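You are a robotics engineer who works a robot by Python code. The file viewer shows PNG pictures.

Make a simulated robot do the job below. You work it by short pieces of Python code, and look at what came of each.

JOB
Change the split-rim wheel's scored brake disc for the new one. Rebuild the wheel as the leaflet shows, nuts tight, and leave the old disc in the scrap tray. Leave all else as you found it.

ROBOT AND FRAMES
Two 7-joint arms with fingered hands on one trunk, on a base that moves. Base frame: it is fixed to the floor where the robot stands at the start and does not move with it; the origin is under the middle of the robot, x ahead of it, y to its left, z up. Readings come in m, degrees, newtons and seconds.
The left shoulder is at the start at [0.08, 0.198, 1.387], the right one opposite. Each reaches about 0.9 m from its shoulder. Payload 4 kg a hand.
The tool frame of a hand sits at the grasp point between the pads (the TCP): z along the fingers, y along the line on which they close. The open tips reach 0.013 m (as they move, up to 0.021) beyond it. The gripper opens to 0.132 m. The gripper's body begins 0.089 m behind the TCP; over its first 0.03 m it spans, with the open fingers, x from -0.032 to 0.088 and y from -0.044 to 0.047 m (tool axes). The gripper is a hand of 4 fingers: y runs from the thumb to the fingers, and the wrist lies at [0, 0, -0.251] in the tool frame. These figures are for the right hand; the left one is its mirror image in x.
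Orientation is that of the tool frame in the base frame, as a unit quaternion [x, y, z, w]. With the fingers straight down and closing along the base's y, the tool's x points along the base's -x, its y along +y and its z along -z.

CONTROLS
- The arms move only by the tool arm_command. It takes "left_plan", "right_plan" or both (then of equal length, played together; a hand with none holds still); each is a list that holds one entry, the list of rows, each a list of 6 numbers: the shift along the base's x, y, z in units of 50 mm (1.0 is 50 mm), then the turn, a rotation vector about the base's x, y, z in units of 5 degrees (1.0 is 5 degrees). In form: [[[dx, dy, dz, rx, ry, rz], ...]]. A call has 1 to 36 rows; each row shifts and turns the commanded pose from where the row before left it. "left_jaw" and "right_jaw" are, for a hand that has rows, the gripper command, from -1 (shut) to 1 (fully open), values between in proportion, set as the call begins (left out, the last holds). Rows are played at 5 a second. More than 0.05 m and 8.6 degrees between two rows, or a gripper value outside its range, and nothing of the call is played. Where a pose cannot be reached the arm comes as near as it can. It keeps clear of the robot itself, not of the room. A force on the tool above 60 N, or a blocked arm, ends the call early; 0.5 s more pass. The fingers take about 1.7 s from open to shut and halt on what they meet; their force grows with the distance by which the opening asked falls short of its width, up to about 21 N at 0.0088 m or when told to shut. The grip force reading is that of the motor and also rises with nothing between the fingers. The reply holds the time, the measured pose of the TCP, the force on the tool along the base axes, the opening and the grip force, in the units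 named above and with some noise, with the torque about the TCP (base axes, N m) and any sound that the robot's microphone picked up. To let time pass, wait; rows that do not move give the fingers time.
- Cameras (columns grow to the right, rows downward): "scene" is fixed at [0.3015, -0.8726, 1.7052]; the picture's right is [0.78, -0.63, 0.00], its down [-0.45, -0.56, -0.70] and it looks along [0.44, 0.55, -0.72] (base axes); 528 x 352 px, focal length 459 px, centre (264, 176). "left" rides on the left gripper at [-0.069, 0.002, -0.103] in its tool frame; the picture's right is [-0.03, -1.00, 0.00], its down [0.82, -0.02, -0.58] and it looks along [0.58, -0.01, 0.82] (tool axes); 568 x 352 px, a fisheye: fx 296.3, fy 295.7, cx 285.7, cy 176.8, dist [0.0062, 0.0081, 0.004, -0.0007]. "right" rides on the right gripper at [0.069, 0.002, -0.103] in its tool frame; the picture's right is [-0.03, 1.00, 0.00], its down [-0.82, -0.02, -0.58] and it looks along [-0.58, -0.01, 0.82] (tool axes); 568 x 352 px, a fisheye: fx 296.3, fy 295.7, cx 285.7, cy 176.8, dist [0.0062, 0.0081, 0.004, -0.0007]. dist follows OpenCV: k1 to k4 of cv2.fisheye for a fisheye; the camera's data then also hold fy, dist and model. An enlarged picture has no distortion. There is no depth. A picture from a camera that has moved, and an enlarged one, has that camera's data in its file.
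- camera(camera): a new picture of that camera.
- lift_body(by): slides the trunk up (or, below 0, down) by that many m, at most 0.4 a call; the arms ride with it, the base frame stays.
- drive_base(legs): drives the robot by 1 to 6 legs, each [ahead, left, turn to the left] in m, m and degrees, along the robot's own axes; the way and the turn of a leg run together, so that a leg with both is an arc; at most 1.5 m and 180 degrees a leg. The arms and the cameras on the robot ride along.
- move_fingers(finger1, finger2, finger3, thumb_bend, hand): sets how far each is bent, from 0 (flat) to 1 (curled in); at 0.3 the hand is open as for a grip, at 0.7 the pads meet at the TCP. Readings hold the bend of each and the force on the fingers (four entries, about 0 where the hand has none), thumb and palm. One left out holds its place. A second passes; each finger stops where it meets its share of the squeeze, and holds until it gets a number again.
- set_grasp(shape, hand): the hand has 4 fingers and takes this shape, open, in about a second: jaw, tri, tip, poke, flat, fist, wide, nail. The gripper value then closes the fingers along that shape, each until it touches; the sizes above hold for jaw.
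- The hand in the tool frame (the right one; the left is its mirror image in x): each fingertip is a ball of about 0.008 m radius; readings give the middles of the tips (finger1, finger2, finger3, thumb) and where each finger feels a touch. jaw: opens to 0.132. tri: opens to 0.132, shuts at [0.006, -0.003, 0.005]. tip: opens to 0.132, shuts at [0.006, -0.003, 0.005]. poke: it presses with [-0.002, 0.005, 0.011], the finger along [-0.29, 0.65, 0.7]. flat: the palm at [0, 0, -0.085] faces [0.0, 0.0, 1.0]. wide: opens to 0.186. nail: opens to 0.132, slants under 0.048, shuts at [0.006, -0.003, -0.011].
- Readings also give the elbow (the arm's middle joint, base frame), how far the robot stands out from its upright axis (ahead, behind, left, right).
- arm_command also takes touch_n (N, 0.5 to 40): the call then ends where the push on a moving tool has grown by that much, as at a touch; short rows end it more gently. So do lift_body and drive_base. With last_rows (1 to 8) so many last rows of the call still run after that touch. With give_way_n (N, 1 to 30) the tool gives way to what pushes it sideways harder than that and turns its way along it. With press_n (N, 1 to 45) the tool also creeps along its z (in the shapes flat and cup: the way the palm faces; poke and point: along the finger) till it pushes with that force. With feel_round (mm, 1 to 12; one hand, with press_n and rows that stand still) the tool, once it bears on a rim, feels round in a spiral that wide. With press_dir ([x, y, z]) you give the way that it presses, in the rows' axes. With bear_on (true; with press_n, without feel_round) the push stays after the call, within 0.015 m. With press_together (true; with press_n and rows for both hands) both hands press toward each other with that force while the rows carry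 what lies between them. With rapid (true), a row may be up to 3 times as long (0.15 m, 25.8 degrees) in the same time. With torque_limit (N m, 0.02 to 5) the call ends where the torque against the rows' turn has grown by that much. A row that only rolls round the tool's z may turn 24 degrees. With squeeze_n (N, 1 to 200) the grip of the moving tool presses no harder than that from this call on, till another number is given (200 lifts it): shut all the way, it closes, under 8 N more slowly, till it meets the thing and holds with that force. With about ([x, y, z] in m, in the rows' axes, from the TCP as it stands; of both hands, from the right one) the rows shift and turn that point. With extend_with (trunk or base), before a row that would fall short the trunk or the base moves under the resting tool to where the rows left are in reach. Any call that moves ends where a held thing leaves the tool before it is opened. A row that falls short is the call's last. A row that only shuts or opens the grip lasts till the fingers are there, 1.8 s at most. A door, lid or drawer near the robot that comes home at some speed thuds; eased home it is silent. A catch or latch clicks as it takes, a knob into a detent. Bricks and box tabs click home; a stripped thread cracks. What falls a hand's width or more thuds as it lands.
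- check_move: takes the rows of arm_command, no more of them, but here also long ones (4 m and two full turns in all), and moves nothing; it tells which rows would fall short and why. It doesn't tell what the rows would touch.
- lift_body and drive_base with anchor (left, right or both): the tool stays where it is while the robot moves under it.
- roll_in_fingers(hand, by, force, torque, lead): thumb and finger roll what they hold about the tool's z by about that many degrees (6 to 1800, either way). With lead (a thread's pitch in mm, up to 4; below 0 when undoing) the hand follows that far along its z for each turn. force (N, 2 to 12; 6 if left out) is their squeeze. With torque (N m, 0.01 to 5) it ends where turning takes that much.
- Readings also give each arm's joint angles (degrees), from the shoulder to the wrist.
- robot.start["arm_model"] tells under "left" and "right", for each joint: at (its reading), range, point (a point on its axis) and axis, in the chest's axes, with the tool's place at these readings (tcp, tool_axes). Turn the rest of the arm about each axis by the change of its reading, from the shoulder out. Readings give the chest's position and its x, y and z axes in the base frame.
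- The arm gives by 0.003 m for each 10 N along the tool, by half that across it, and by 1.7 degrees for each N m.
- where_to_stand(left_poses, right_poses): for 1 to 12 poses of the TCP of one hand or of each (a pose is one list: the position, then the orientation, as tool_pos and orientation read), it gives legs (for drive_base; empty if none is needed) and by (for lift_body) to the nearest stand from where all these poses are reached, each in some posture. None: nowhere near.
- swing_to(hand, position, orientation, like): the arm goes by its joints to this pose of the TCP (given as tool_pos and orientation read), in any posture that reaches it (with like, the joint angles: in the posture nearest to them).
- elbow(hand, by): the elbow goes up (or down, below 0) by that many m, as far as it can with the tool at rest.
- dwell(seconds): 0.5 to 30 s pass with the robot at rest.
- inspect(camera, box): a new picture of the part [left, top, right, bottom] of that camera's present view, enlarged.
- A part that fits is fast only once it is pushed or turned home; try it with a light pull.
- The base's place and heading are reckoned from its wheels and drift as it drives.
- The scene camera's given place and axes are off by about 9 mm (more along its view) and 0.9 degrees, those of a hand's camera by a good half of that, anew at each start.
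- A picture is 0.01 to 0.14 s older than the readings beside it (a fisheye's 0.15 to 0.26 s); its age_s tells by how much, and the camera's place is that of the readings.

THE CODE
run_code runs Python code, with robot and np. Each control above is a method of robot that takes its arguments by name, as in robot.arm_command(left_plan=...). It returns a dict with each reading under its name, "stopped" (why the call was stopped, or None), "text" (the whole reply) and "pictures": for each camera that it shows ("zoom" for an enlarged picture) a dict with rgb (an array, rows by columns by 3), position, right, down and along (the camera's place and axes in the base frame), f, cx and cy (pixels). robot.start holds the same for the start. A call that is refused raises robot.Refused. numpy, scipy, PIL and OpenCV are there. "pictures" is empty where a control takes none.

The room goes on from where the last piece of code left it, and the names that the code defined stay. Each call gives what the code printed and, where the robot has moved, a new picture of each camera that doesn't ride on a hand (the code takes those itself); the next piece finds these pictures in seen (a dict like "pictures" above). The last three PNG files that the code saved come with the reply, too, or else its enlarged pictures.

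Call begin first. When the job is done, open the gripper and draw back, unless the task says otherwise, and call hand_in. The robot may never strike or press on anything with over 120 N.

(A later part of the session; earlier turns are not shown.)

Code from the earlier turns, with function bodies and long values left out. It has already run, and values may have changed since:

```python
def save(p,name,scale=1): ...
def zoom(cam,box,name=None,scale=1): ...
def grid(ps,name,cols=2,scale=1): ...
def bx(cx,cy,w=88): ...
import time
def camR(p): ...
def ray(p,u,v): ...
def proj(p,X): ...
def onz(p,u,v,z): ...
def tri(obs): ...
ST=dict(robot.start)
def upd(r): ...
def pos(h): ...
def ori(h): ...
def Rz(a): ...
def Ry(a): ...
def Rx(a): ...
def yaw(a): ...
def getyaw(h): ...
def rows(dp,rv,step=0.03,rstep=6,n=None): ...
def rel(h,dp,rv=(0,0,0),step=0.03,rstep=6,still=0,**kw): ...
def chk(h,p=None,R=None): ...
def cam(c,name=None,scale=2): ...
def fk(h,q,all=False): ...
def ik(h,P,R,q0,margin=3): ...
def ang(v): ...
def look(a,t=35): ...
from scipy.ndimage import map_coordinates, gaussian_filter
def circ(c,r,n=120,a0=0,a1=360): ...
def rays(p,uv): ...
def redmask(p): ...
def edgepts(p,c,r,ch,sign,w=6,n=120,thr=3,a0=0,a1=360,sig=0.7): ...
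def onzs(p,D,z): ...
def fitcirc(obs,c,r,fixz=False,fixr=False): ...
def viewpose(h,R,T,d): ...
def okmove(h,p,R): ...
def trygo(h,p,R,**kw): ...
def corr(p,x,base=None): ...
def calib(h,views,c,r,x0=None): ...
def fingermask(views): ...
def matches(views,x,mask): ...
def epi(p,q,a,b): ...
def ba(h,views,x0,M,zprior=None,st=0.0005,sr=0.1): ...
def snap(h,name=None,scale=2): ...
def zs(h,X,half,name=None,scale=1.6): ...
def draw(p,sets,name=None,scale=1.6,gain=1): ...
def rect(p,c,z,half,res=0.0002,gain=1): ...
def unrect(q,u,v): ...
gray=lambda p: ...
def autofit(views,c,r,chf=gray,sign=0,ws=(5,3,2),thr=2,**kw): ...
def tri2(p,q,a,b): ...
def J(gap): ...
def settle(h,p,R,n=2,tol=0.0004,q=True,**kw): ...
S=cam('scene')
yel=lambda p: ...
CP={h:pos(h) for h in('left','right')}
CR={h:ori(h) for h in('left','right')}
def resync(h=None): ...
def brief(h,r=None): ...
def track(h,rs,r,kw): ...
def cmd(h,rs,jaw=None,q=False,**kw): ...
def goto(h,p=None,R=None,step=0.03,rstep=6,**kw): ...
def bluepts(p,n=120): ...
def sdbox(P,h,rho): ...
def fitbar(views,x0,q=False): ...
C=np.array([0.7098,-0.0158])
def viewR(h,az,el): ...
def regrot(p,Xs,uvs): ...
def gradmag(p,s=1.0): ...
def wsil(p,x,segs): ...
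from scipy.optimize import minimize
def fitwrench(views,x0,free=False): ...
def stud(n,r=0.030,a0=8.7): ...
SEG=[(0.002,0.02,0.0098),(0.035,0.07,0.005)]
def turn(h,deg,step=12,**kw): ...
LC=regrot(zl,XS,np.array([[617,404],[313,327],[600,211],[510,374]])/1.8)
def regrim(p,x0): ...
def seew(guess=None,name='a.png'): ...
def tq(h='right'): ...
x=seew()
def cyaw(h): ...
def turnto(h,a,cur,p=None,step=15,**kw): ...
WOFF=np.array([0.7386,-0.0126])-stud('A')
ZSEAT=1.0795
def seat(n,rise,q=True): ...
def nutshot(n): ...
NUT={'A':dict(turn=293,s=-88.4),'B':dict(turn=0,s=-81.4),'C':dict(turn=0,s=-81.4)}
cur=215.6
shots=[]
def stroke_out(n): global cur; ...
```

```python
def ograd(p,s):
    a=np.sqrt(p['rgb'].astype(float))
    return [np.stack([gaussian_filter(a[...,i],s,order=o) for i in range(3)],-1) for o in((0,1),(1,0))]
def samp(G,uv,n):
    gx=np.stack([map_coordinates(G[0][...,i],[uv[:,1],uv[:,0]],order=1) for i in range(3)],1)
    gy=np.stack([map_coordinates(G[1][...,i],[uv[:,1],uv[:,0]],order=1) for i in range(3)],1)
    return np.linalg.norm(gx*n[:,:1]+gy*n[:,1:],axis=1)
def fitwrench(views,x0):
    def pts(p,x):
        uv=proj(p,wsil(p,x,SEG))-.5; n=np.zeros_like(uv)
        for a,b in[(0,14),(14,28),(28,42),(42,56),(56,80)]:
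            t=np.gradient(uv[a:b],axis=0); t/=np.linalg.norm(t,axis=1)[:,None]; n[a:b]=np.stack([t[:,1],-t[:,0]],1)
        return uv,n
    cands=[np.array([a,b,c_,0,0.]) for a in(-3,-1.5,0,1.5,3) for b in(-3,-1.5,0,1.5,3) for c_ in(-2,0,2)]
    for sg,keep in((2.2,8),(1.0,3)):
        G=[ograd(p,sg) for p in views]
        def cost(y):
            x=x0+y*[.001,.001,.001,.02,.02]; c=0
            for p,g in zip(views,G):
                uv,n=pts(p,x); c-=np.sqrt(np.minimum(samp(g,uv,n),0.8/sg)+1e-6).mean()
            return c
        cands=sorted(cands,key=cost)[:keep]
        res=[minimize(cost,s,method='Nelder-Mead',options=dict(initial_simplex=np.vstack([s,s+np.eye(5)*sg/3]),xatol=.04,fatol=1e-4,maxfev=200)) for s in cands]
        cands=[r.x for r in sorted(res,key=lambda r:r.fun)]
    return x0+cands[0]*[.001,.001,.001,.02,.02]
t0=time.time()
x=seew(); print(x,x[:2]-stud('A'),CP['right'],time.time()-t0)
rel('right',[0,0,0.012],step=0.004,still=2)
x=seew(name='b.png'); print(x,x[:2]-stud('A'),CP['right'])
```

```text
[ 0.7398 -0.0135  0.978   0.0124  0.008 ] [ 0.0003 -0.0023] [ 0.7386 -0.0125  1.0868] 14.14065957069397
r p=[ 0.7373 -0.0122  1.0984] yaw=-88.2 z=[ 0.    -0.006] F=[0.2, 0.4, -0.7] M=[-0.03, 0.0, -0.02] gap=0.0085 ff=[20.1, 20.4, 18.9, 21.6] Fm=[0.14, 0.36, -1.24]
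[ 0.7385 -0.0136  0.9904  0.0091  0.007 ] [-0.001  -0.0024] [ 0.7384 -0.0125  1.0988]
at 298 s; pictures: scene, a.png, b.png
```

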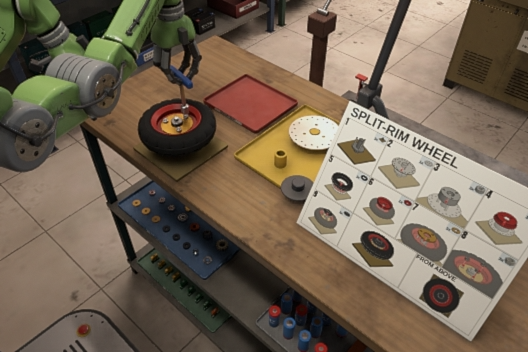

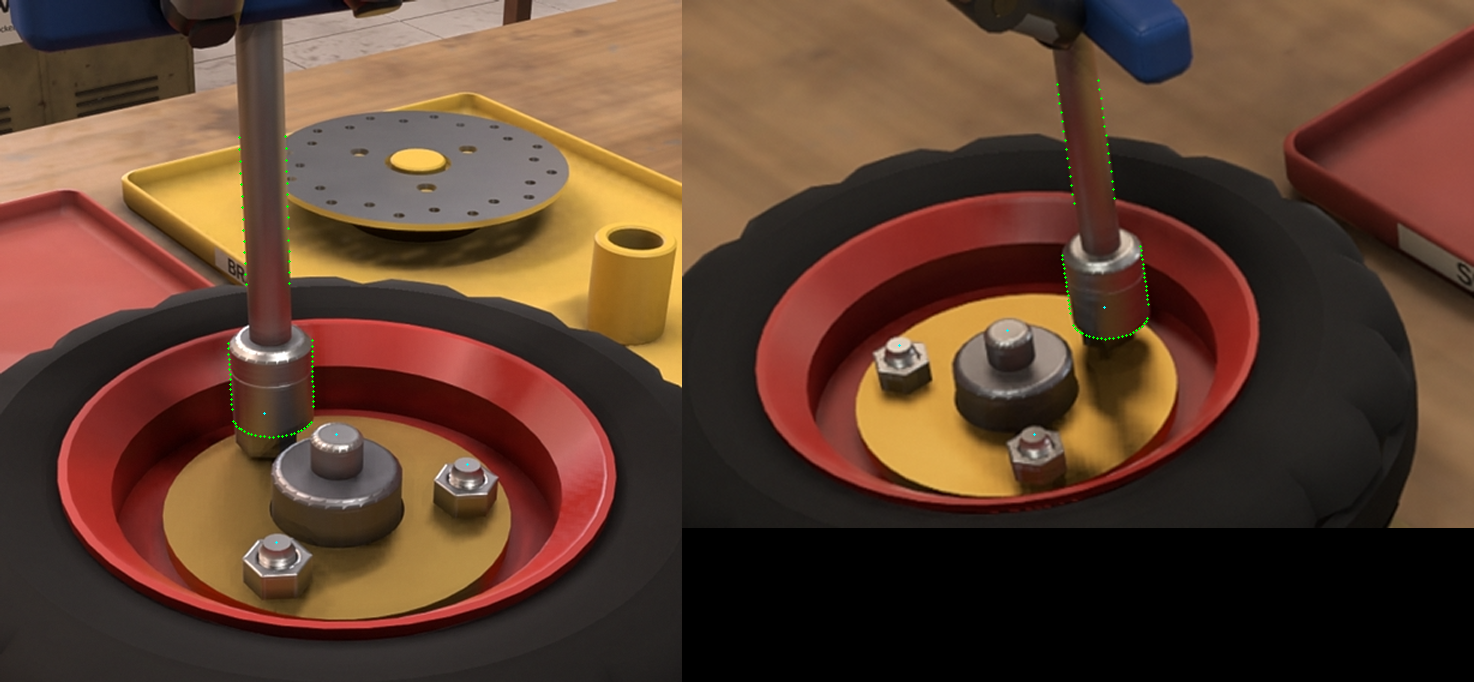

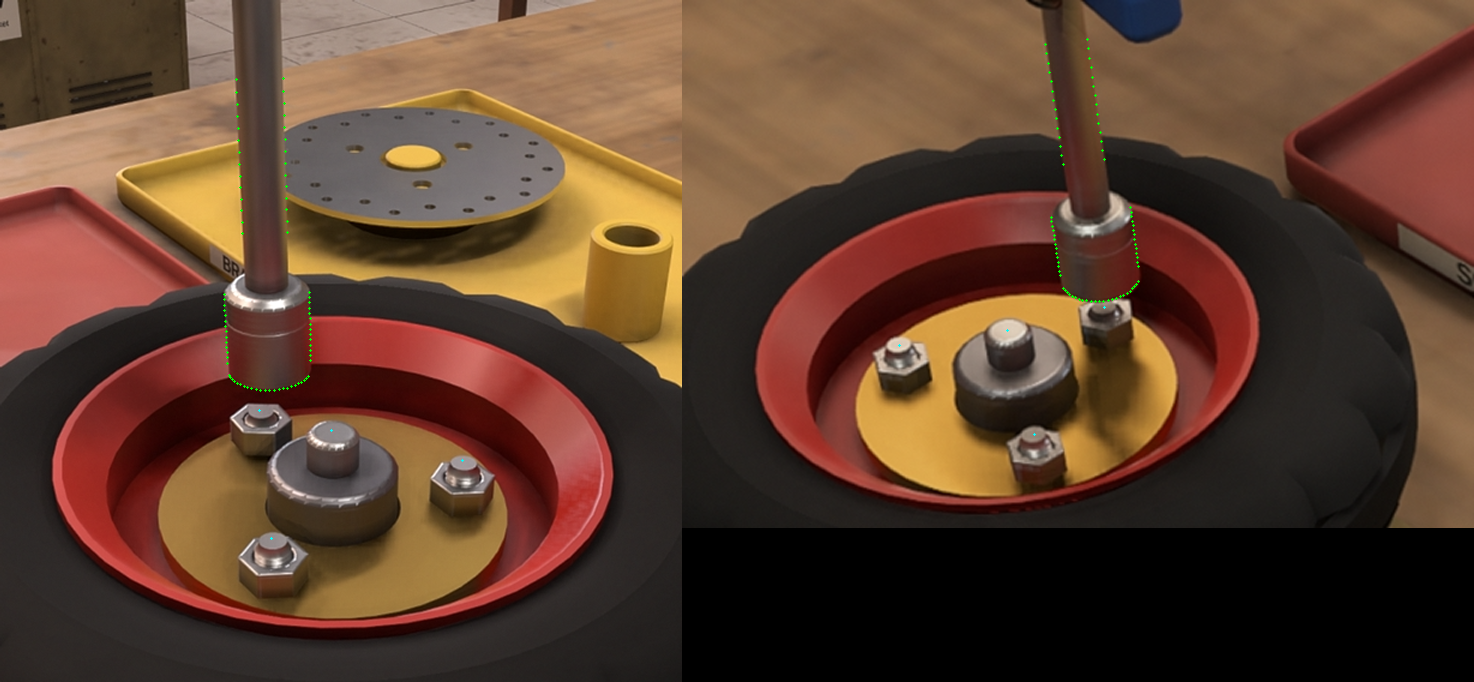

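```python
brief('left',ST)
WS={'off':np.array([0.7384-0.7385,-0.0125+0.0136]),'L':0.1085}
def aim(n,zh,tol=0.0005,name=None):
    for i in range(3):
        g=np.r_[CP['right'][:2]-WS['off'],CP['right'][2]-WS['L'],0,0]
        x=seew(g,name=name); e=stud(n)-x[:2]
        WS['off']=CP['right'][:2]-x[:2]; WS['L']=0.5*WS['L']+0.5*(CP['right'][2]-x[2]); WS['tilt']=x[3:]
        print('  aim',np.round(e*1000,1),'z',round(x[2],4),'tilt',np.round(np.degrees(x[3:]),1),'L',round(WS['L'],4))
        rel('right',[*e,0],q=True,still=1)
        if np.linalg.norm(e)<0.0016: break
def seat(n,rise):
    "socket bottom to 1.5 mm above nut's underside"
    for att in range(3):
        aim(n,0,name='b.png')
        zt=0.9695+rise+0.0015+WS['L']
        r=rel('right',[0,0,zt-CP['right'][2]],step=0.002,touch_n=2.5,q=True)
        if (not r['stopped']) or pos('right')[2]<zt+0.0015: return True
        rel('right',[0,0,0.008],step=0.004,q=True,still=1)
    return False
def stroke_out(n):
    global cur
    N=NUT[n]; rise=N['turn']/360*0.00125
    zh=max(0.9835,0.9695+rise+0.0065+0.004)+WS['L']
    turnto('right',N['s'],cur,[*(stud(n)+WS['off']),zh],q=True); cur=N['s']
    if not seat(n,rise): print('not seated'); return False
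    r=rel('right',[0,0,0.00104],[0,0,307],rstep=8.55,q=True,torque_limit=0.5)
    if r['stopped']: return False
    tq(); N['turn']+=300
    turn('right',-7,step=7,q=True); cur=N['s']+300
    r=rel('right',[0,0,1.106-CP['right'][2]],step=0.003,touch_n=4,q=True,still=1)
    shots.append(nutshot(n)); return not r['stopped']
for i in range(2):
    if not stroke_out('A'): break
print(NUT,ST['right_joint angles'])
grid(shots,'a.png',cols=3,scale=0.8)
```

```text
l p=[0.5679 0.0576 1.084 ] yaw=152.0 z=[ 0.328 -0.171] F=[0.2, -0.2, 0.0] M=[-0.02, 0.01, -0.02] gap=0.132 ff=[0.0, 0.1, 0.0, 0.0] Fm=[-0.11, -0.03, -0.17]
  aim [-0.8  0.6] z 0.9833 tilt [0.4 1.1] L 0.1086
r p=[ 0.7399 -0.0101  1.0864] yaw=-88.2 z=[0.004 0.004] F=[0.5, -0.1, -2.2] M=[0.05, 0.0, -0.02] gap=0.0085 ff=[20.0, 20.5, 18.8, 21.7] | stopped in row 6 (right hand): the force on the tool changed by as much as was asked
  aim [ 0.3 -1.1] z 0.987 tilt [0.5 0.3] L 0.1082
r p=[ 0.7392 -0.0116  1.0876] yaw=-88.2 z=[0.004 0.004] F=[0.0, -0.6, -1.6] M=[-0.02, -0.01, 0.0] gap=0.0091 ff=[20.9, 20.1, 19.2, 21.8] | stopped in row 7 (right hand): the force on the tool changed by as much as was asked
  aim [-0.5 -0.8] z 0.9864 tilt [ 0.8 -0.1] L 0.1088
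yaw=-141.6 z=1.0825 M=[0.02, 0.01, 0.02] F=[0.14, 0.36, -1.24] tipsy=[ 15.2  13.6 -11.6 -11. ] ff=[20.4, 20.3, 18.8, 0.0, 22.1, 0.0]
  aim [0.8 0.2] z 0.9827 tilt [0.6 0.3] L 0.1091
r p=[ 0.7389 -0.0111  1.0875] yaw=-88.4 z=[-0.001  0.001] F=[-0.7, -0.1, -1.0] M=[0.01, 0.03, -0.02] gap=0.0088 ff=[20.2, 20.5, 18.6, 22.1] | stopped in row 5 (right hand): the force on the tool changed by as much as was asked
  aim [-1.2 -0.2] z 0.9846 tilt [ 0.6 -0.1] L 0.11
yaw=-141.2 z=1.0854 M=[0.11, -0.14, 0.0] F=[0.14, 0.36, -1.24] tipsy=[ 15.2  13.4 -12.3 -11. ] ff=[20.8, 20.1, 18.6, 0.0, 22.3, 0.1]
{'A': {'turn': 1193, 's': -88.4}, 'B': {'turn': 0, 's': -81.4}, 'C': {'turn': 0, 's': -81.4}} [-20.8, 23.4, 69.6, 14.3, 127.8, 137.3, -144.5]
at 339 s; pictures: scene, b.png, a.png
```

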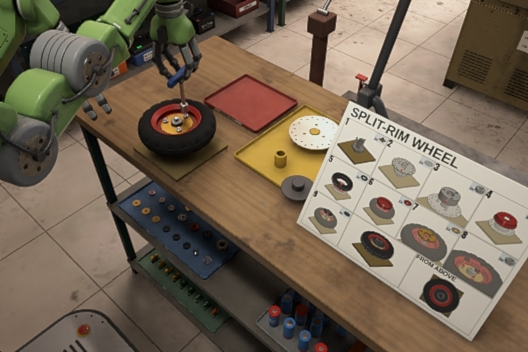

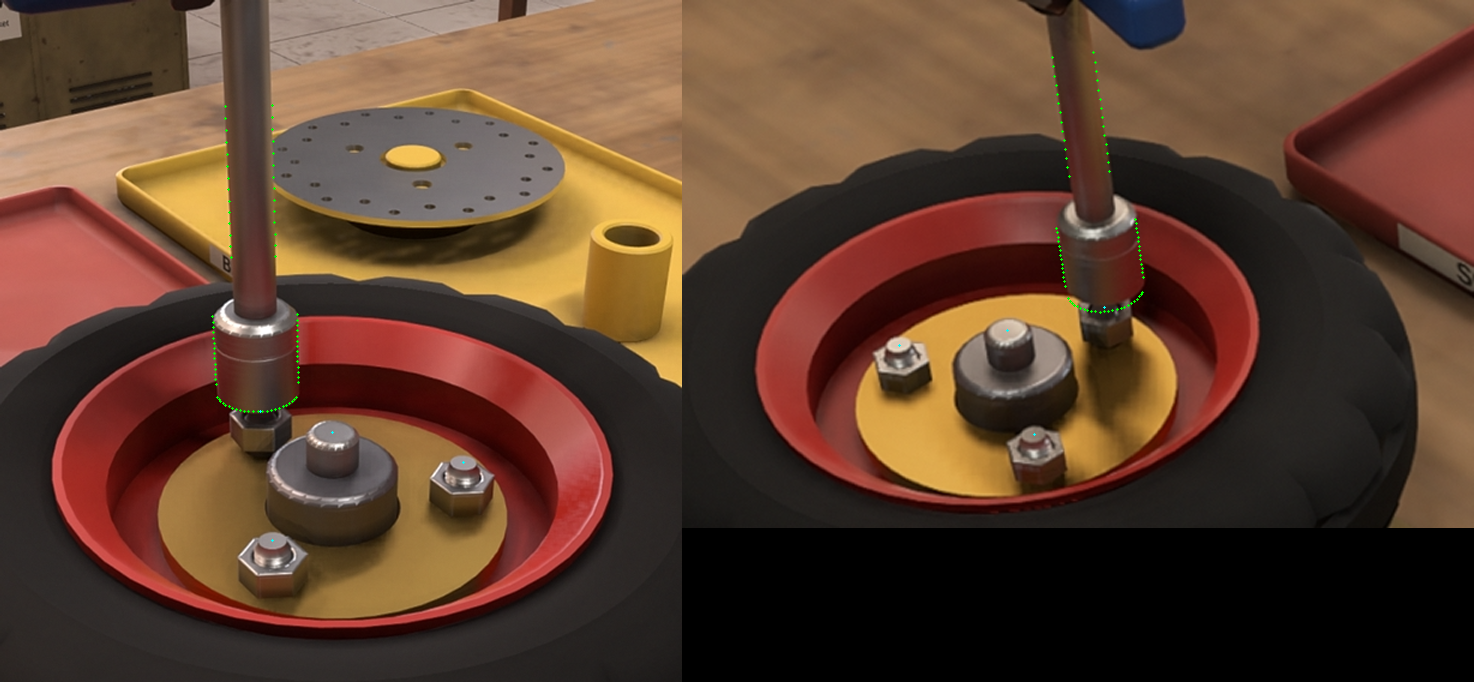

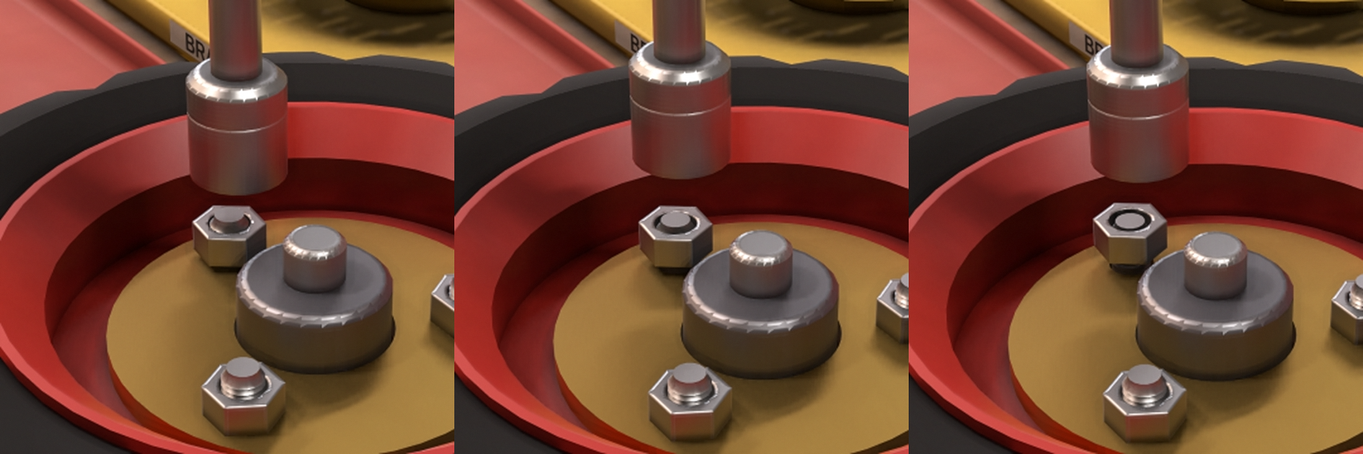

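```python
def hexpts(c,z,a,r=0.0075,m=7,h=0):
    P=[];T=[]
    for k_ in range(6):
        p0=np.array([*(np.array(c[:2])+r*np.array([np.cos(np.radians(a+60*k_)),np.sin(np.radians(a+60*k_))])),z])
        p1=np.array([*(np.array(c[:2])+r*np.array([np.cos(np.radians(a+60*k_+60)),np.sin(np.radians(a+60*k_+60))])),z])
        for s in np.linspace(.12,.88,m): P.append(p0+(p1-p0)*s);T.append(p1-p0)
    return np.array(P),np.array(T)
def fithex(views,c,zs_,xy=0.0,angs=np.arange(0,60,3.),sg=1.3):
    G=[ograd(p,sg) for p in views]
    def cost(y):
        P,T=hexpts(np.array(c[:2])+y[2:4]*0.001,y[0]*0.001,y[1]*5); s=0
        for p,g in zip(views,G):
            uv=proj(p,P); t=proj(p,P+T*0.01)-uv; t/=np.linalg.norm(t,axis=1)[:,None]
            s-=np.sqrt(samp(g,uv-.5,np.stack([t[:,1],-t[:,0]],1))).mean()
        return s+(0.05 if xy==0 else 0.0005)*(y[2]**2+y[3]**2)
    o=[0] if xy==0 else np.arange(-xy,xy+1e-9,0.001)*1000
    cands=sorted([np.array([z*1000,a/5,i,j]) for z in zs_ for a in angs for i in o for j in o],key=cost)[:3]
    r=min([minimize(cost,s,method='Nelder-Mead',options=dict(initial_simplex=np.vstack([s,s+np.eye(4)*.3]),xatol=.03,fatol=1e-4,maxfev=150)) for s in cands],key=lambda r:r.fun)
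    y=r.x; return y[0]*0.001,(y[1]*5)%60,np.array(c[:2])+y[2:4]*.001,r.fun
def nutmeas(n,z0=0.973,z1=0.987):
    a=regrim(zs('left',[*C,1.0],0.06),LC)
    z,an,c,f=fithex([a],stud(n),np.arange(z0,z1,0.0005))
    d=draw(a,[hexpts(c,z,an)[0]],scale=2)['rgb']; u,v=(proj(a,[*stud(n),0.977])[0]*2).astype(int)
    d=np.pad(d,((150,150),(150,150),(0,0)))[v:v+300,u:u+300][::-1,::-1]
    shots.append({'rgb':np.ascontiguousarray(d)})
    return z,an
shots=[]
for n in 'ABC': print(n,nutmeas(n))
grid(shots,'a.png',cols=3)
```

```text
A (np.float64(0.9793182011103517), np.float64(0.5738617315457044))
B (np.float64(0.9750347677930985), np.float64(7.894389340181595))
C (np.float64(0.9748634665135764), np.float64(9.071813121342885))
at 339 s; pictures: a.png
```

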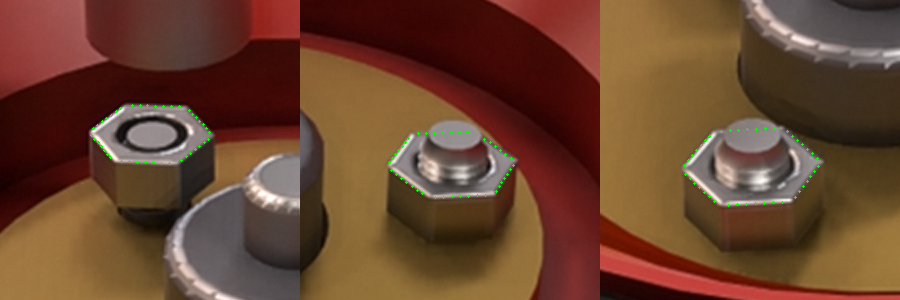

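```python
def wiggle(zt,amp=0.0009,dyaw=5):
    "light press with a small circle; true when the socket has sunk to zt"
    p0=CP['right'].copy(); R0=CR['right']
    rel('right',[0,0,-0.0012],q=True)
    prev=np.zeros(3)
    for k_ in range(2):
        rs=[]
        for i in range(8):
            a=np.radians(i*45+22*k_); v=np.array([amp*(1+0.6*k_)*np.cos(a),amp*(1+0.6*k_)*np.sin(a),dyaw*np.sin(3*a)]); d=v-prev; prev=v
            rs.append([d[0]/.05,d[1]/.05,0,0,0,d[2]/5])
        rs.append([-prev[0]/.05,-prev[1]/.05,0,0,0,-prev[2]/5]); prev=np.zeros(3)
        cmd('right',rs,q=True)
        r=rel('right',[0,0,zt-CP['right'][2]],step=0.0015,touch_n=2.5,q=True)
        if (not r['stopped']) or pos('right')[2]<zt+0.0015: return True
    return False
def seat(n,ztop):
    for att in range(3):
        aim(n,0,name='b.png')
        zt=ztop-0.005+WS['L']
        r=rel('right',[0,0,zt-CP['right'][2]],step=0.002,touch_n=2.5,q=True)
        if (not r['stopped']) or pos('right')[2]<zt+0.0015: return True
        if wiggle(zt): return True
        rel('right',[0,0,0.007],step=0.004,q=True,still=1)
    return False
def wrapto(a,lo): return lo+(a-lo)%60
def stroke_out(n,deg=307):
    global cur
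    N=NUT[n]; s=wrapto(N['ang']-90,-112)
    deg=min(deg,228-s)
    zh=max(0.9835,N['z']+0.004)+WS['L']
    turnto('right',s,cur,[*(stud(n)+WS['off']),zh],q=True); cur=s
    if not seat(n,N['z']): print('not seated'); return False
    r=rel('right',[0,0,deg/360*0.00125],[0,0,deg],rstep=8.55,q=True,torque_limit=0.5)
    if r['stopped']: return False
    tq(); N['turn']+=deg-7
    turn('right',-7,step=7,q=True); cur=s+deg-7
    r=rel('right',[0,0,1.109-CP['right'][2]],step=0.003,touch_n=4,q=True,still=1)
    z,an=nutmeas(n,N['z']-0.002,N['z']+0.003); print(n,'turn',N['turn'],'z',round(z,4),'ang',round(an,1),'expected',round((cur+90)%60,1)); dz=z-N['z']; N['z']=z;N['ang']=an
    return (not r['stopped']) and dz>0.0004
NUT['A'].update(z=0.9793,ang=0.6);NUT['B'].update(z=0.975,ang=8.7);NUT['C'].update(z=0.975,ang=8.7)
shots=[]
for i in range(4):
    if not stroke_out('A'): break
grid(shots,'a.png',cols=4)
```

```text
aim [1.8 1.2] z 0.9841 tilt [0.9 0.7] L 0.1097
  aim [ 0.  -0.5] z 0.9828 tilt [1.2 0.3] L 0.1101
yaw=-142.4 z=1.0840 M=[-0.02, 0.01, 0.02] F=[0.14, 0.36, -1.24] tipsy=[ 15.2  13.8 -11.9 -11. ] ff=[21.0, 19.3, 18.0, 0.0, 22.3, 0.0]
A turn 1493 z 0.9801 ang 58.0 expected 0.6
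  aim [-0.9  0.3] z 0.9843 tilt [0.5 0.8] L 0.11
yaw=-144.8 z=1.0837 M=[0.04, -0.03, 0.05] F=[0.14, 0.36, -1.24] tipsy=[ 15.2  13.8 -11.9 -11. ] ff=[21.0, 19.4, 18.2, 0.1, 22.3, 0.1]
A turn 1793 z 0.9801 ang 55.2 expected 58.0
at 375 s; pictures: scene, b.png, a.png
```

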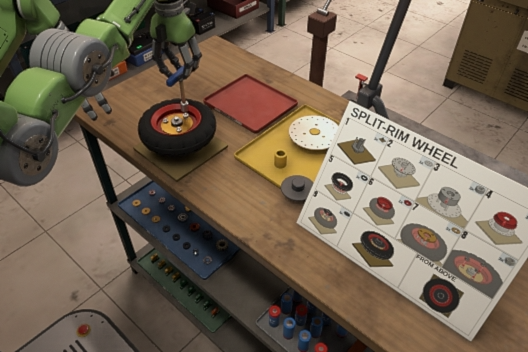

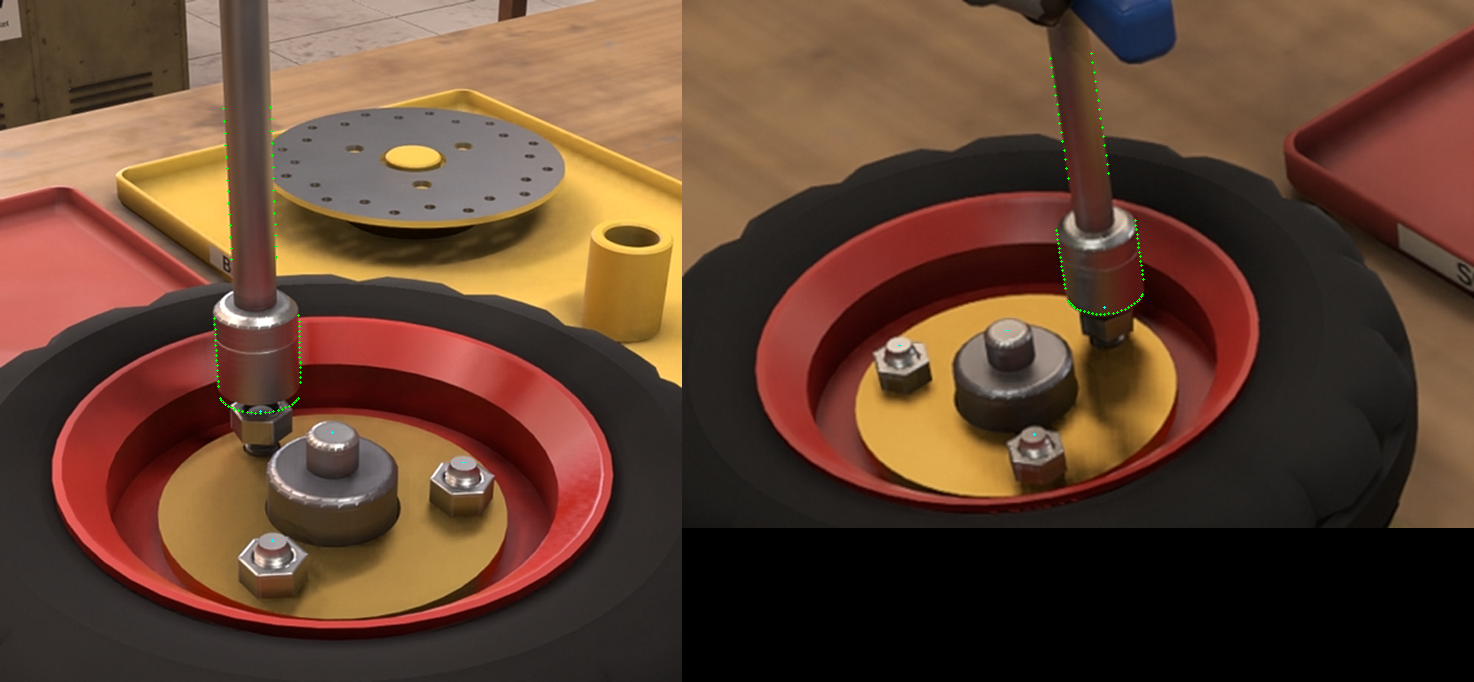

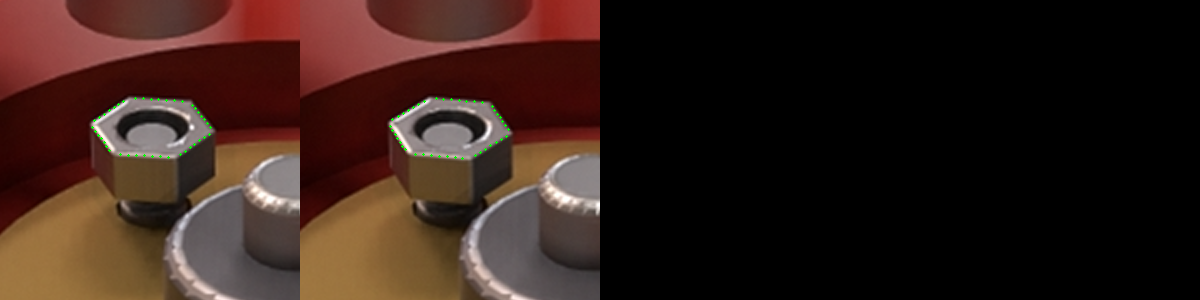

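```python
n='B'; N=NUT[n]; s=wrapto(N['ang']-90,-112)
turnto('right',s,cur,[*(stud(n)+WS['off']),1.109],q=True); cur=s
rel('right',[0,0,0.9835+WS['L']-CP['right'][2]],step=0.005,q=True,still=1)
ok=seat(n,N['z']); print(ok)
if ok:
    lim=0.08; done=0
    while done<60:
        y0=getyaw('right')
        r=turn('right',20,step=2,q=True,torque_limit=lim,still=2); tq()
        d=(getyaw('right')-y0+180)%360-180; done+=d; cur+=d
        if abs(ST['right_moment'][2])>0.6: break
    print(done,cur)
```

```text
aim [ 1.3 -0.4] z 0.9833 tilt [0.6 0.7] L 0.1101
True
r p=[ 0.6998 -0.0434  1.0792] yaw=-71.8 z=[-0.002  0.001] F=[0.8, -1.5, -1.2] M=[-0.05, 0.03, -0.05] gap=0.0086 ff=[20.3, 19.1, 18.6, 21.2] | stopped in row 7 (right hand): the torque grew by the amount asked; the commanded pose is now the measured one
yaw=-71.8 z=1.0792 M=[-0.05, 0.03, -0.05] F=[0.14, 0.36, -1.24] tipsy=[ 15.8  13.8 -11.9 -11. ] ff=[20.3, 19.1, 18.6, 0.0, 21.2, 0.0]
r p=[ 0.6999 -0.0434  1.0792] yaw=-70.0 z=[-0.002  0.001] F=[-0.2, 0.8, -0.9] M=[-0.06, 0.02, -0.02] gap=0.0086 ff=[20.2, 19.3, 18.6, 21.3] | stopped in row 3 (right hand): the torque grew by the amount asked; the commanded pose is now the measured one
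yaw=-70.0 z=1.0792 M=[-0.06, 0.02, -0.02] F=[0.14, 0.36, -1.24] tipsy=[ 15.2  13.8 -11.9 -11. ] ff=[20.2, 19.3, 18.6, 0.0, 21.3, 0.0]
r p=[ 0.6998 -0.0434  1.0802] yaw=-67.8 z=[-0.006 -0.001] F=[-0.4, 0.5, -1.3] M=[0.0, 0.05, -0.04] gap=0.0087 ff=[20.3, 19.0, 18.6, 21.4] | stopped in row 3 (right hand): the torque grew by the amount asked; the commanded pose is now the measured one
yaw=-67.8 z=1.0802 M=[0.0, 0.05, -0.04] F=[0.14, 0.36, -1.24] tipsy=[ 16.2  13.8 -11.9 -11. ] ff=[20.3, 19.0, 18.6, 0.1, 21.4, 0.0]
r p=[ 0.6979 -0.043   1.0787] yaw=-65.5 z=[-0.008 -0.002] F=[-0.2, -0.4, -1.6] M=[-0.01, 0.0, -0.02] gap=0.0086 ff=[20.3, 19.2, 18.5, 21.2] | stopped in row 3 (right hand): the torque grew by the amount asked; the commanded pose is now the measured one
yaw=-65.5 z=1.0787 M=[-0.01, 0.0, -0.02] F=[0.14, 0.36, -1.24] tipsy=[ 16.2  13.8 -11.9 -11. ] ff=[20.3, 19.2, 18.5, 0.0, 21.2, 0.1]
r p=[ 0.6991 -0.0443  1.0797] yaw=-63.1 z=[-0.01  -0.001] F=[-0.7, 0.7, -1.3] M=[0.02, -0.03, -0.05] gap=0.0086 ff=[20.6, 19.2, 18.4, 21.4] | stopped in row 3 (right hand): the torque grew by the amount asked; the commanded pose is now the measured one
yaw=-63.1 z=1.0797 M=[0.02, -0.03, -0.05] F=[0.14, 0.36, -1.24] tipsy=[ 16.2  13.8 -11.9 -11. ] ff=[20.6, 19.2, 18.4, 0.0, 21.4, 0.0]
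r p=[ 0.6978 -0.0438  1.0794] yaw=-60.9 z=[-0.011  0.002] F=[-0.1, 0.3, -1.6] M=[-0.01, -0.04, -0.06] gap=0.0086 ff=[20.3, 19.4, 18.4, 21.1] | stopped in row 3 (right hand): the torque grew by the amount asked; the commanded pose is now the measured one
yaw=-60.9 z=1.0794 M=[-0.01, -0.04, -0.06] F=[0.14, 0.36, -1.24] tipsy=[ 14.9  13.8 -11.9 -11. ] ff=[20.3, 19.4, 18.4, 0.0, 21.1, 0.0]
r p=[ 0.6982 -0.0443  1.0794] yaw=-58.6 z=[-0.008 -0.002] F=[-0.2, 0.5, -1.4] M=[0.05, 0.01, -0.02] gap=0.0086 ff=[20.5, 19.3, 18.3, 21.2] | stopped in row 3 (right hand): the torque grew by the amount asked; the commanded pose is now the measured one
yaw=-58.6 z=1.0794 M=[0.05, 0.01, -0.02] F=[0.14, 0.36, -1.24] tipsy=[ 14.9  13.8 -11.9 -11. ] ff=[20.5, 19.3, 18.3, 0.1, 21.2, 0.0]
r p=[ 0.6976 -0.044   1.0794] yaw=-56.8 z=[-0.009  0.   ] F=[0.1, -0.1, -0.9] M=[0.01, -0.06, 0.01] gap=0.0086 ff=[20.2, 19.5, 18.3, 21.3] | stopped in row 3 (right hand): the torque grew by the amount asked; the commanded pose is now the measured one
yaw=-56.8 z=1.0794 M=[0.01, -0.06, 0.01] F=[0.14, 0.36, -1.24] tipsy=[ 14.9  13.8 -11.9 -11. ] ff=[20.2, 19.5, 18.3, 0.0, 21.3, 0.0]
r p=[ 0.6985 -0.0449  1.0786] yaw=-54.5 z=[-0.009  0.   ] F=[-0.3, 0.5, -1.3] M=[0.04, -0.04, -0.02] gap=0.0086 ff=[20.5, 19.5, 18.3, 21.2] | stopped in row 3 (right hand): the torque grew by the amount asked; the commanded pose is now the measured one
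yaw=-54.5 z=1.0786 M=[0.04, -0.04, -0.02] F=[0.14, 0.36, -1.24] tipsy=[ 14.9  13.8 -11.9 -11. ] ff=[20.5, 19.5, 18.3, 0.0, 21.2, 0.0]
r p=[ 0.698  -0.0446  1.0786] yaw=-52.1 z=[-0.007  0.004] F=[0.7, 0.2, -0.6] M=[0.03, -0.02, 0.01] gap=0.0087 ff=[20.7, 19.4, 18.6, 21.1] | stopped in row 3 (right hand): the torque grew by the amount asked; the commanded pose is now the measured one
yaw=-52.1 z=1.0786 M=[0.03, -0.02, 0.01] F=[0.14, 0.36, -1.24] tipsy=[ 14.9  13.8 -11.9 -11. ] ff=[20.7, 19.4, 18.6, 0.0, 21.1, 0.0]
r p=[ 0.698  -0.0447  1.0786] yaw=-48.3 z=[-0.008  0.001] F=[0.8, -0.2, -1.5] M=[0.02, -0.01, -0.01] gap=0.0087 ff=[20.9, 19.4, 18.8, 20.9] | stopped in row 3 (right hand): the torque grew by the amount asked; the commanded pose is now the measured one
yaw=-48.3 z=1.0786 M=[0.02, -0.01, -0.01] F=[0.14, 0.36, -1.24] tipsy=[ 14.9  13.8 -11.9 -11. ] ff=[20.9, 19.4, 18.8, 0.1, 20.9, 0.0]
yaw=-28.1 z=1.0790 M=[0.01, -0.01, -0.11] F=[0.36, 0.2, -0.7] tipsy=[ 16.6  13.8 -11.9 -11. ] ff=[21.5, 19.0, 19.1, 0.0, 20.5, 0.0]
yaw=-8.3 z=1.0791 M=[0.05, -0.05, -0.1] F=[0.76, -0.16, -1.56] tipsy=[ 16.6  13.8 -11.9 -11. ] ff=[21.1, 19.2, 19.3, 0.0, 20.4, 0.0]
72.81789179975476 -8.482108200245236
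at 401 s; pictures: scene, b.png
```

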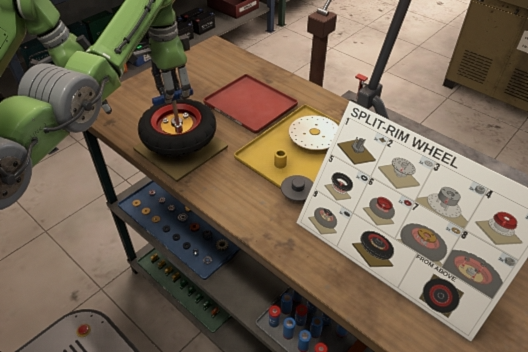

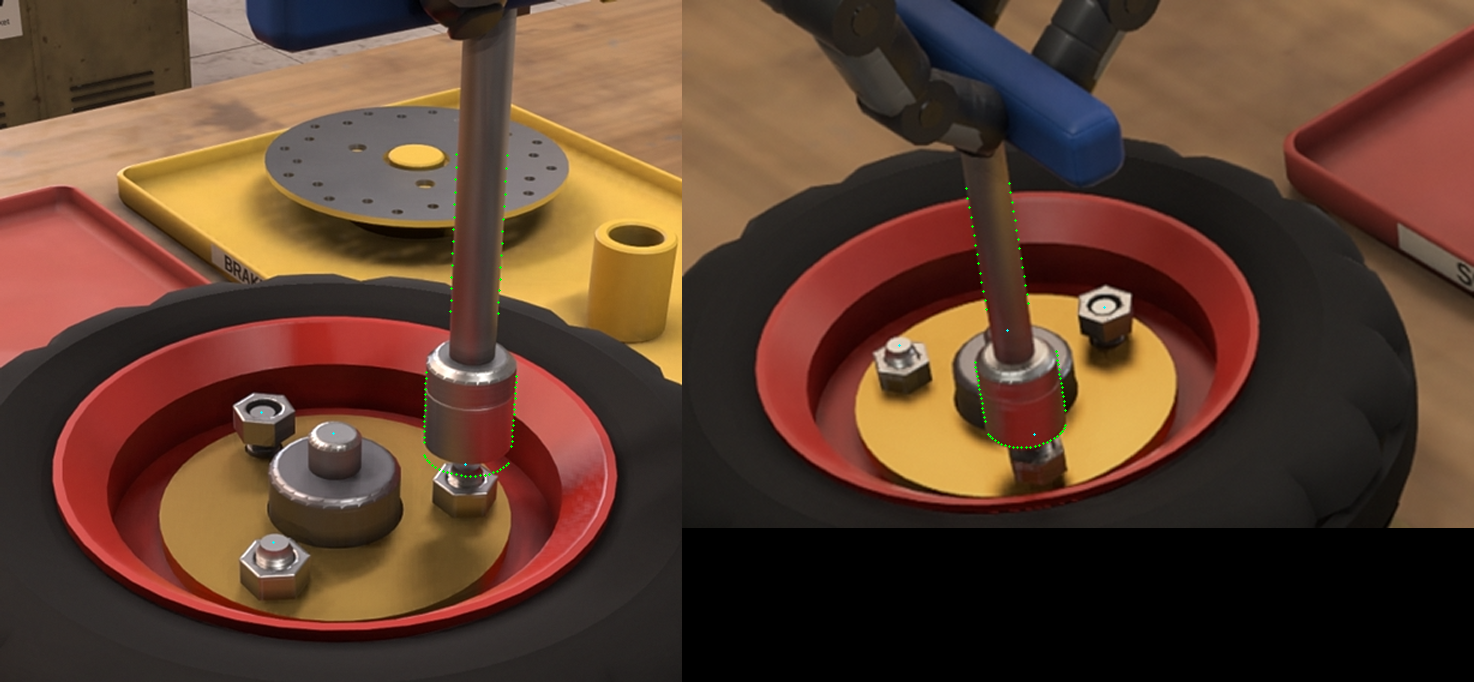

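```python
rest=220-cur
r=rel('right',[0,0,0.0008],[0,0,rest],rstep=8.5,q=True,torque_limit=0.5); tq(); cur+=rest
turn('right',-7,step=7,q=True); cur-=7
r=rel('right',[0,0,1.109-CP['right'][2]],step=0.003,touch_n=4,q=True,still=1)
shots=[]
z,an=nutmeas('B',0.973,0.978); print(z,an,(cur+90)%60); N.update(z=z,ang=an,turn=cur+81.4)
for i in range(5):
    if not stroke_out('B'): break
grid(shots,'a.png',cols=3)
```

```text
yaw=-139.6 z=1.0794 M=[0.05, 0.05, -0.04] F=[0.76, -0.16, -1.56] tipsy=[ 14.6  13.8 -11.9 -11. ] ff=[21.6, 19.1, 18.6, 0.0, 22.7, 0.0]
0.9752108414744741 4.058804179016167 3.0
  aim [-0.2  0.4] z 0.9851 tilt [0.4 1.2] L 0.1092
yaw=-138.9 z=1.0795 M=[-0.01, 0.02, -0.03] F=[0.76, -0.16, -1.56] tipsy=[ 14.6  12.5 -12.5 -11. ] ff=[21.9, 18.4, 17.6, 0.0, 23.0, 0.0]
B turn 594.4 z 0.9767 ang 4.1 expected 4.1
  aim [-1.1 -1.3] z 0.9813 tilt [0.5 0.4] L 0.1103
  aim [ 0.1 -0.4] z 0.9817 tilt [0.3 0. ] L 0.1106
yaw=-138.9 z=1.0817 M=[0.02, -0.07, -0.03] F=[0.76, -0.16, -1.56] tipsy=[ 14.6  14.2 -12.  -11. ] ff=[20.7, 19.1, 17.9, 0.0, 21.7, 0.0]
B turn 894.4 z 0.9775 ang 3.9 expected 4.1
  aim [0.7 0.9] z 0.9831 tilt [1.1 0.7] L 0.1108
yaw=-139.1 z=1.0826 M=[0.07, -0.02, -0.01] F=[0.76, -0.16, -1.56] tipsy=[ 14.6  14.2 -12.5 -11. ] ff=[20.8, 19.9, 18.9, 0.0, 22.2, 0.1]
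B turn 1194.4 z 0.9786 ang 4.0 expected 3.9
  aim [-1.  1.] z 0.983 tilt [0.5 1.3] L 0.1109
r p=[ 0.6977 -0.0414  1.09  ] yaw=-86.0 z=[0.001 0.001] F=[-0.6, -0.7, 0.1] M=[-0.04, 0.05, 0.03] gap=0.0088 ff=[20.4, 21.1, 19.7, 22.2] | stopped in row 4 (right hand): the force on the tool changed by as much as was asked
yaw=-139.0 z=1.0829 M=[0.08, -0.09, 0.02] F=[0.76, -0.16, -1.56] tipsy=[ 14.6  13.1 -12.5 -11. ] ff=[20.5, 20.3, 18.6, 0.0, 22.1, 0.1]
B turn 1494.4 z 0.9797 ang 1.8 expected 4.0
  aim [ 0.3 -0.9] z 0.9827 tilt [0.7 0.8] L 0.1114
yaw=-141.1 z=1.0862 M=[-0.01, 0.01, 0.01] F=[0.76, -0.16, -1.56] tipsy=[ 14.6  13.8 -12.5 -11. ] ff=[20.9, 19.7, 17.6, 0.0, 23.0, 0.0]
B turn 1794.4 z 0.9796 ang 58.2 expected 1.8
at 502 s; pictures: scene, b.png, a.png
```

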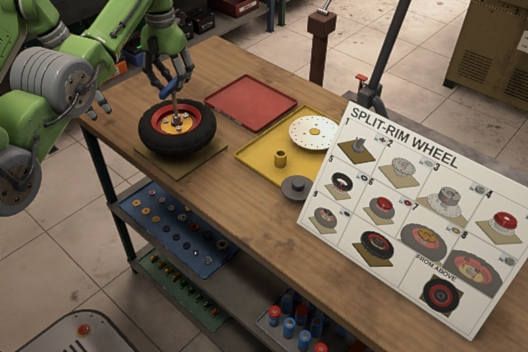

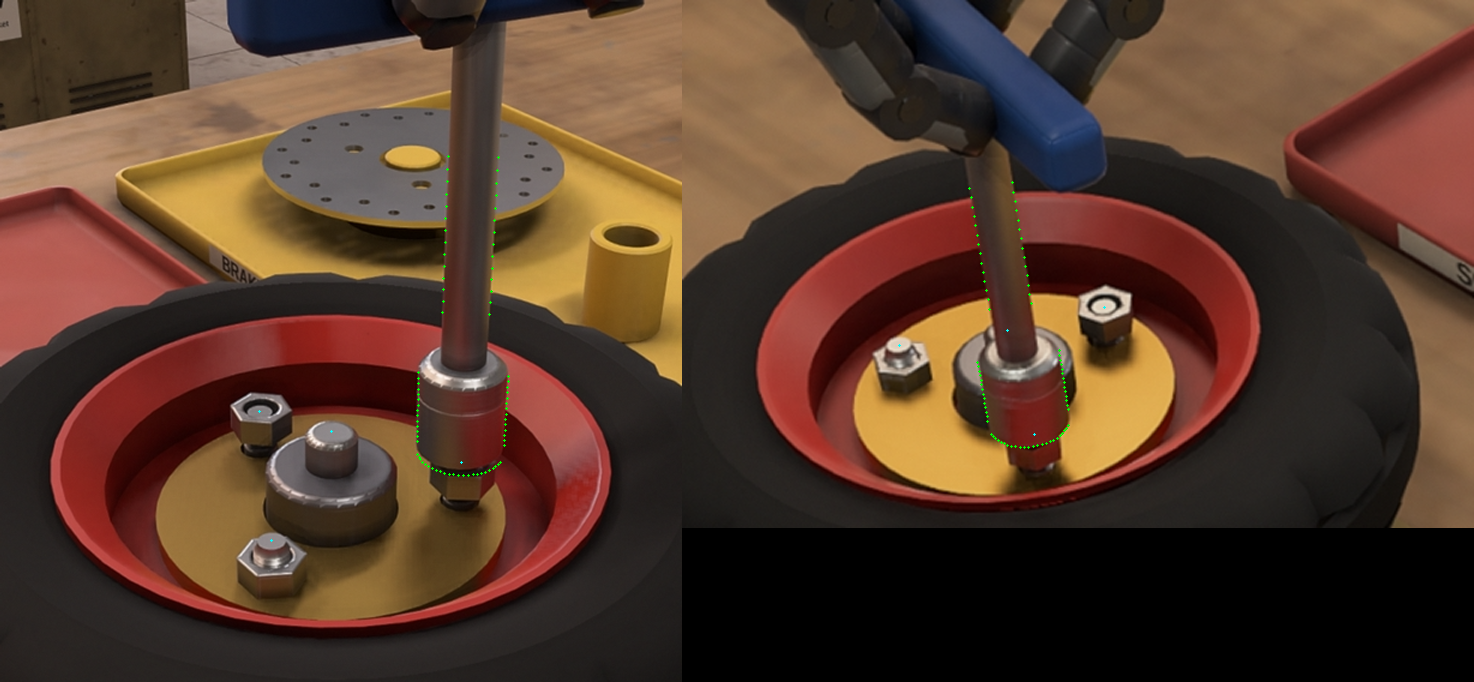

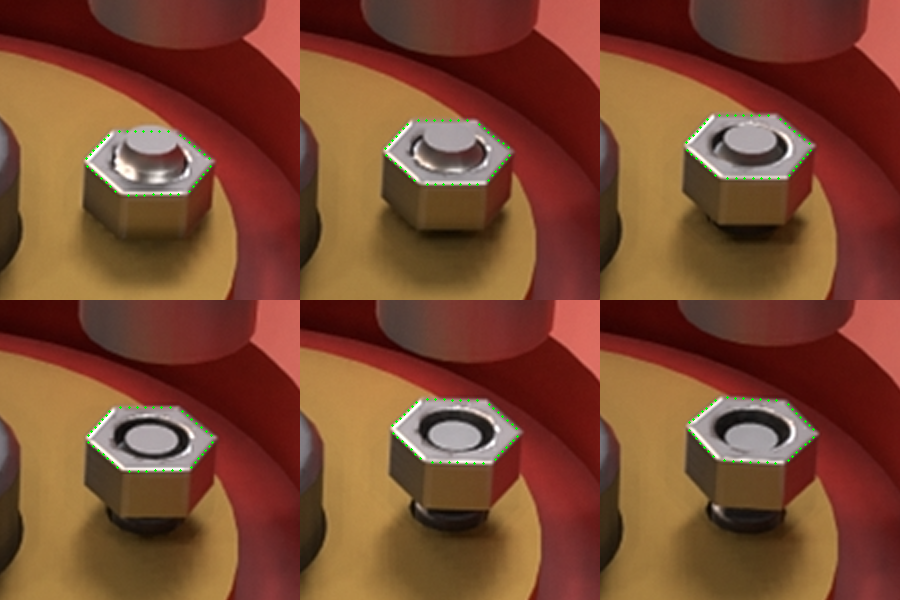

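```python
n='C'; N=NUT[n]; s=wrapto(N['ang']-90,-112)
turnto('right',s,cur,[*(stud(n)+WS['off']),1.11],q=True); cur=s
a=zs('left',pos('right'),0.05); a['rgb']=a['rgb'][::-1,::-1]
u,v=proj(S,pos('right'))[0]; b=zoom('scene',bx(u,v,60))
save(a,'c.png',1.3); save(b,'b.png',1.5)
```

```text
at 508 s; pictures: scene, c.png, b.png
```

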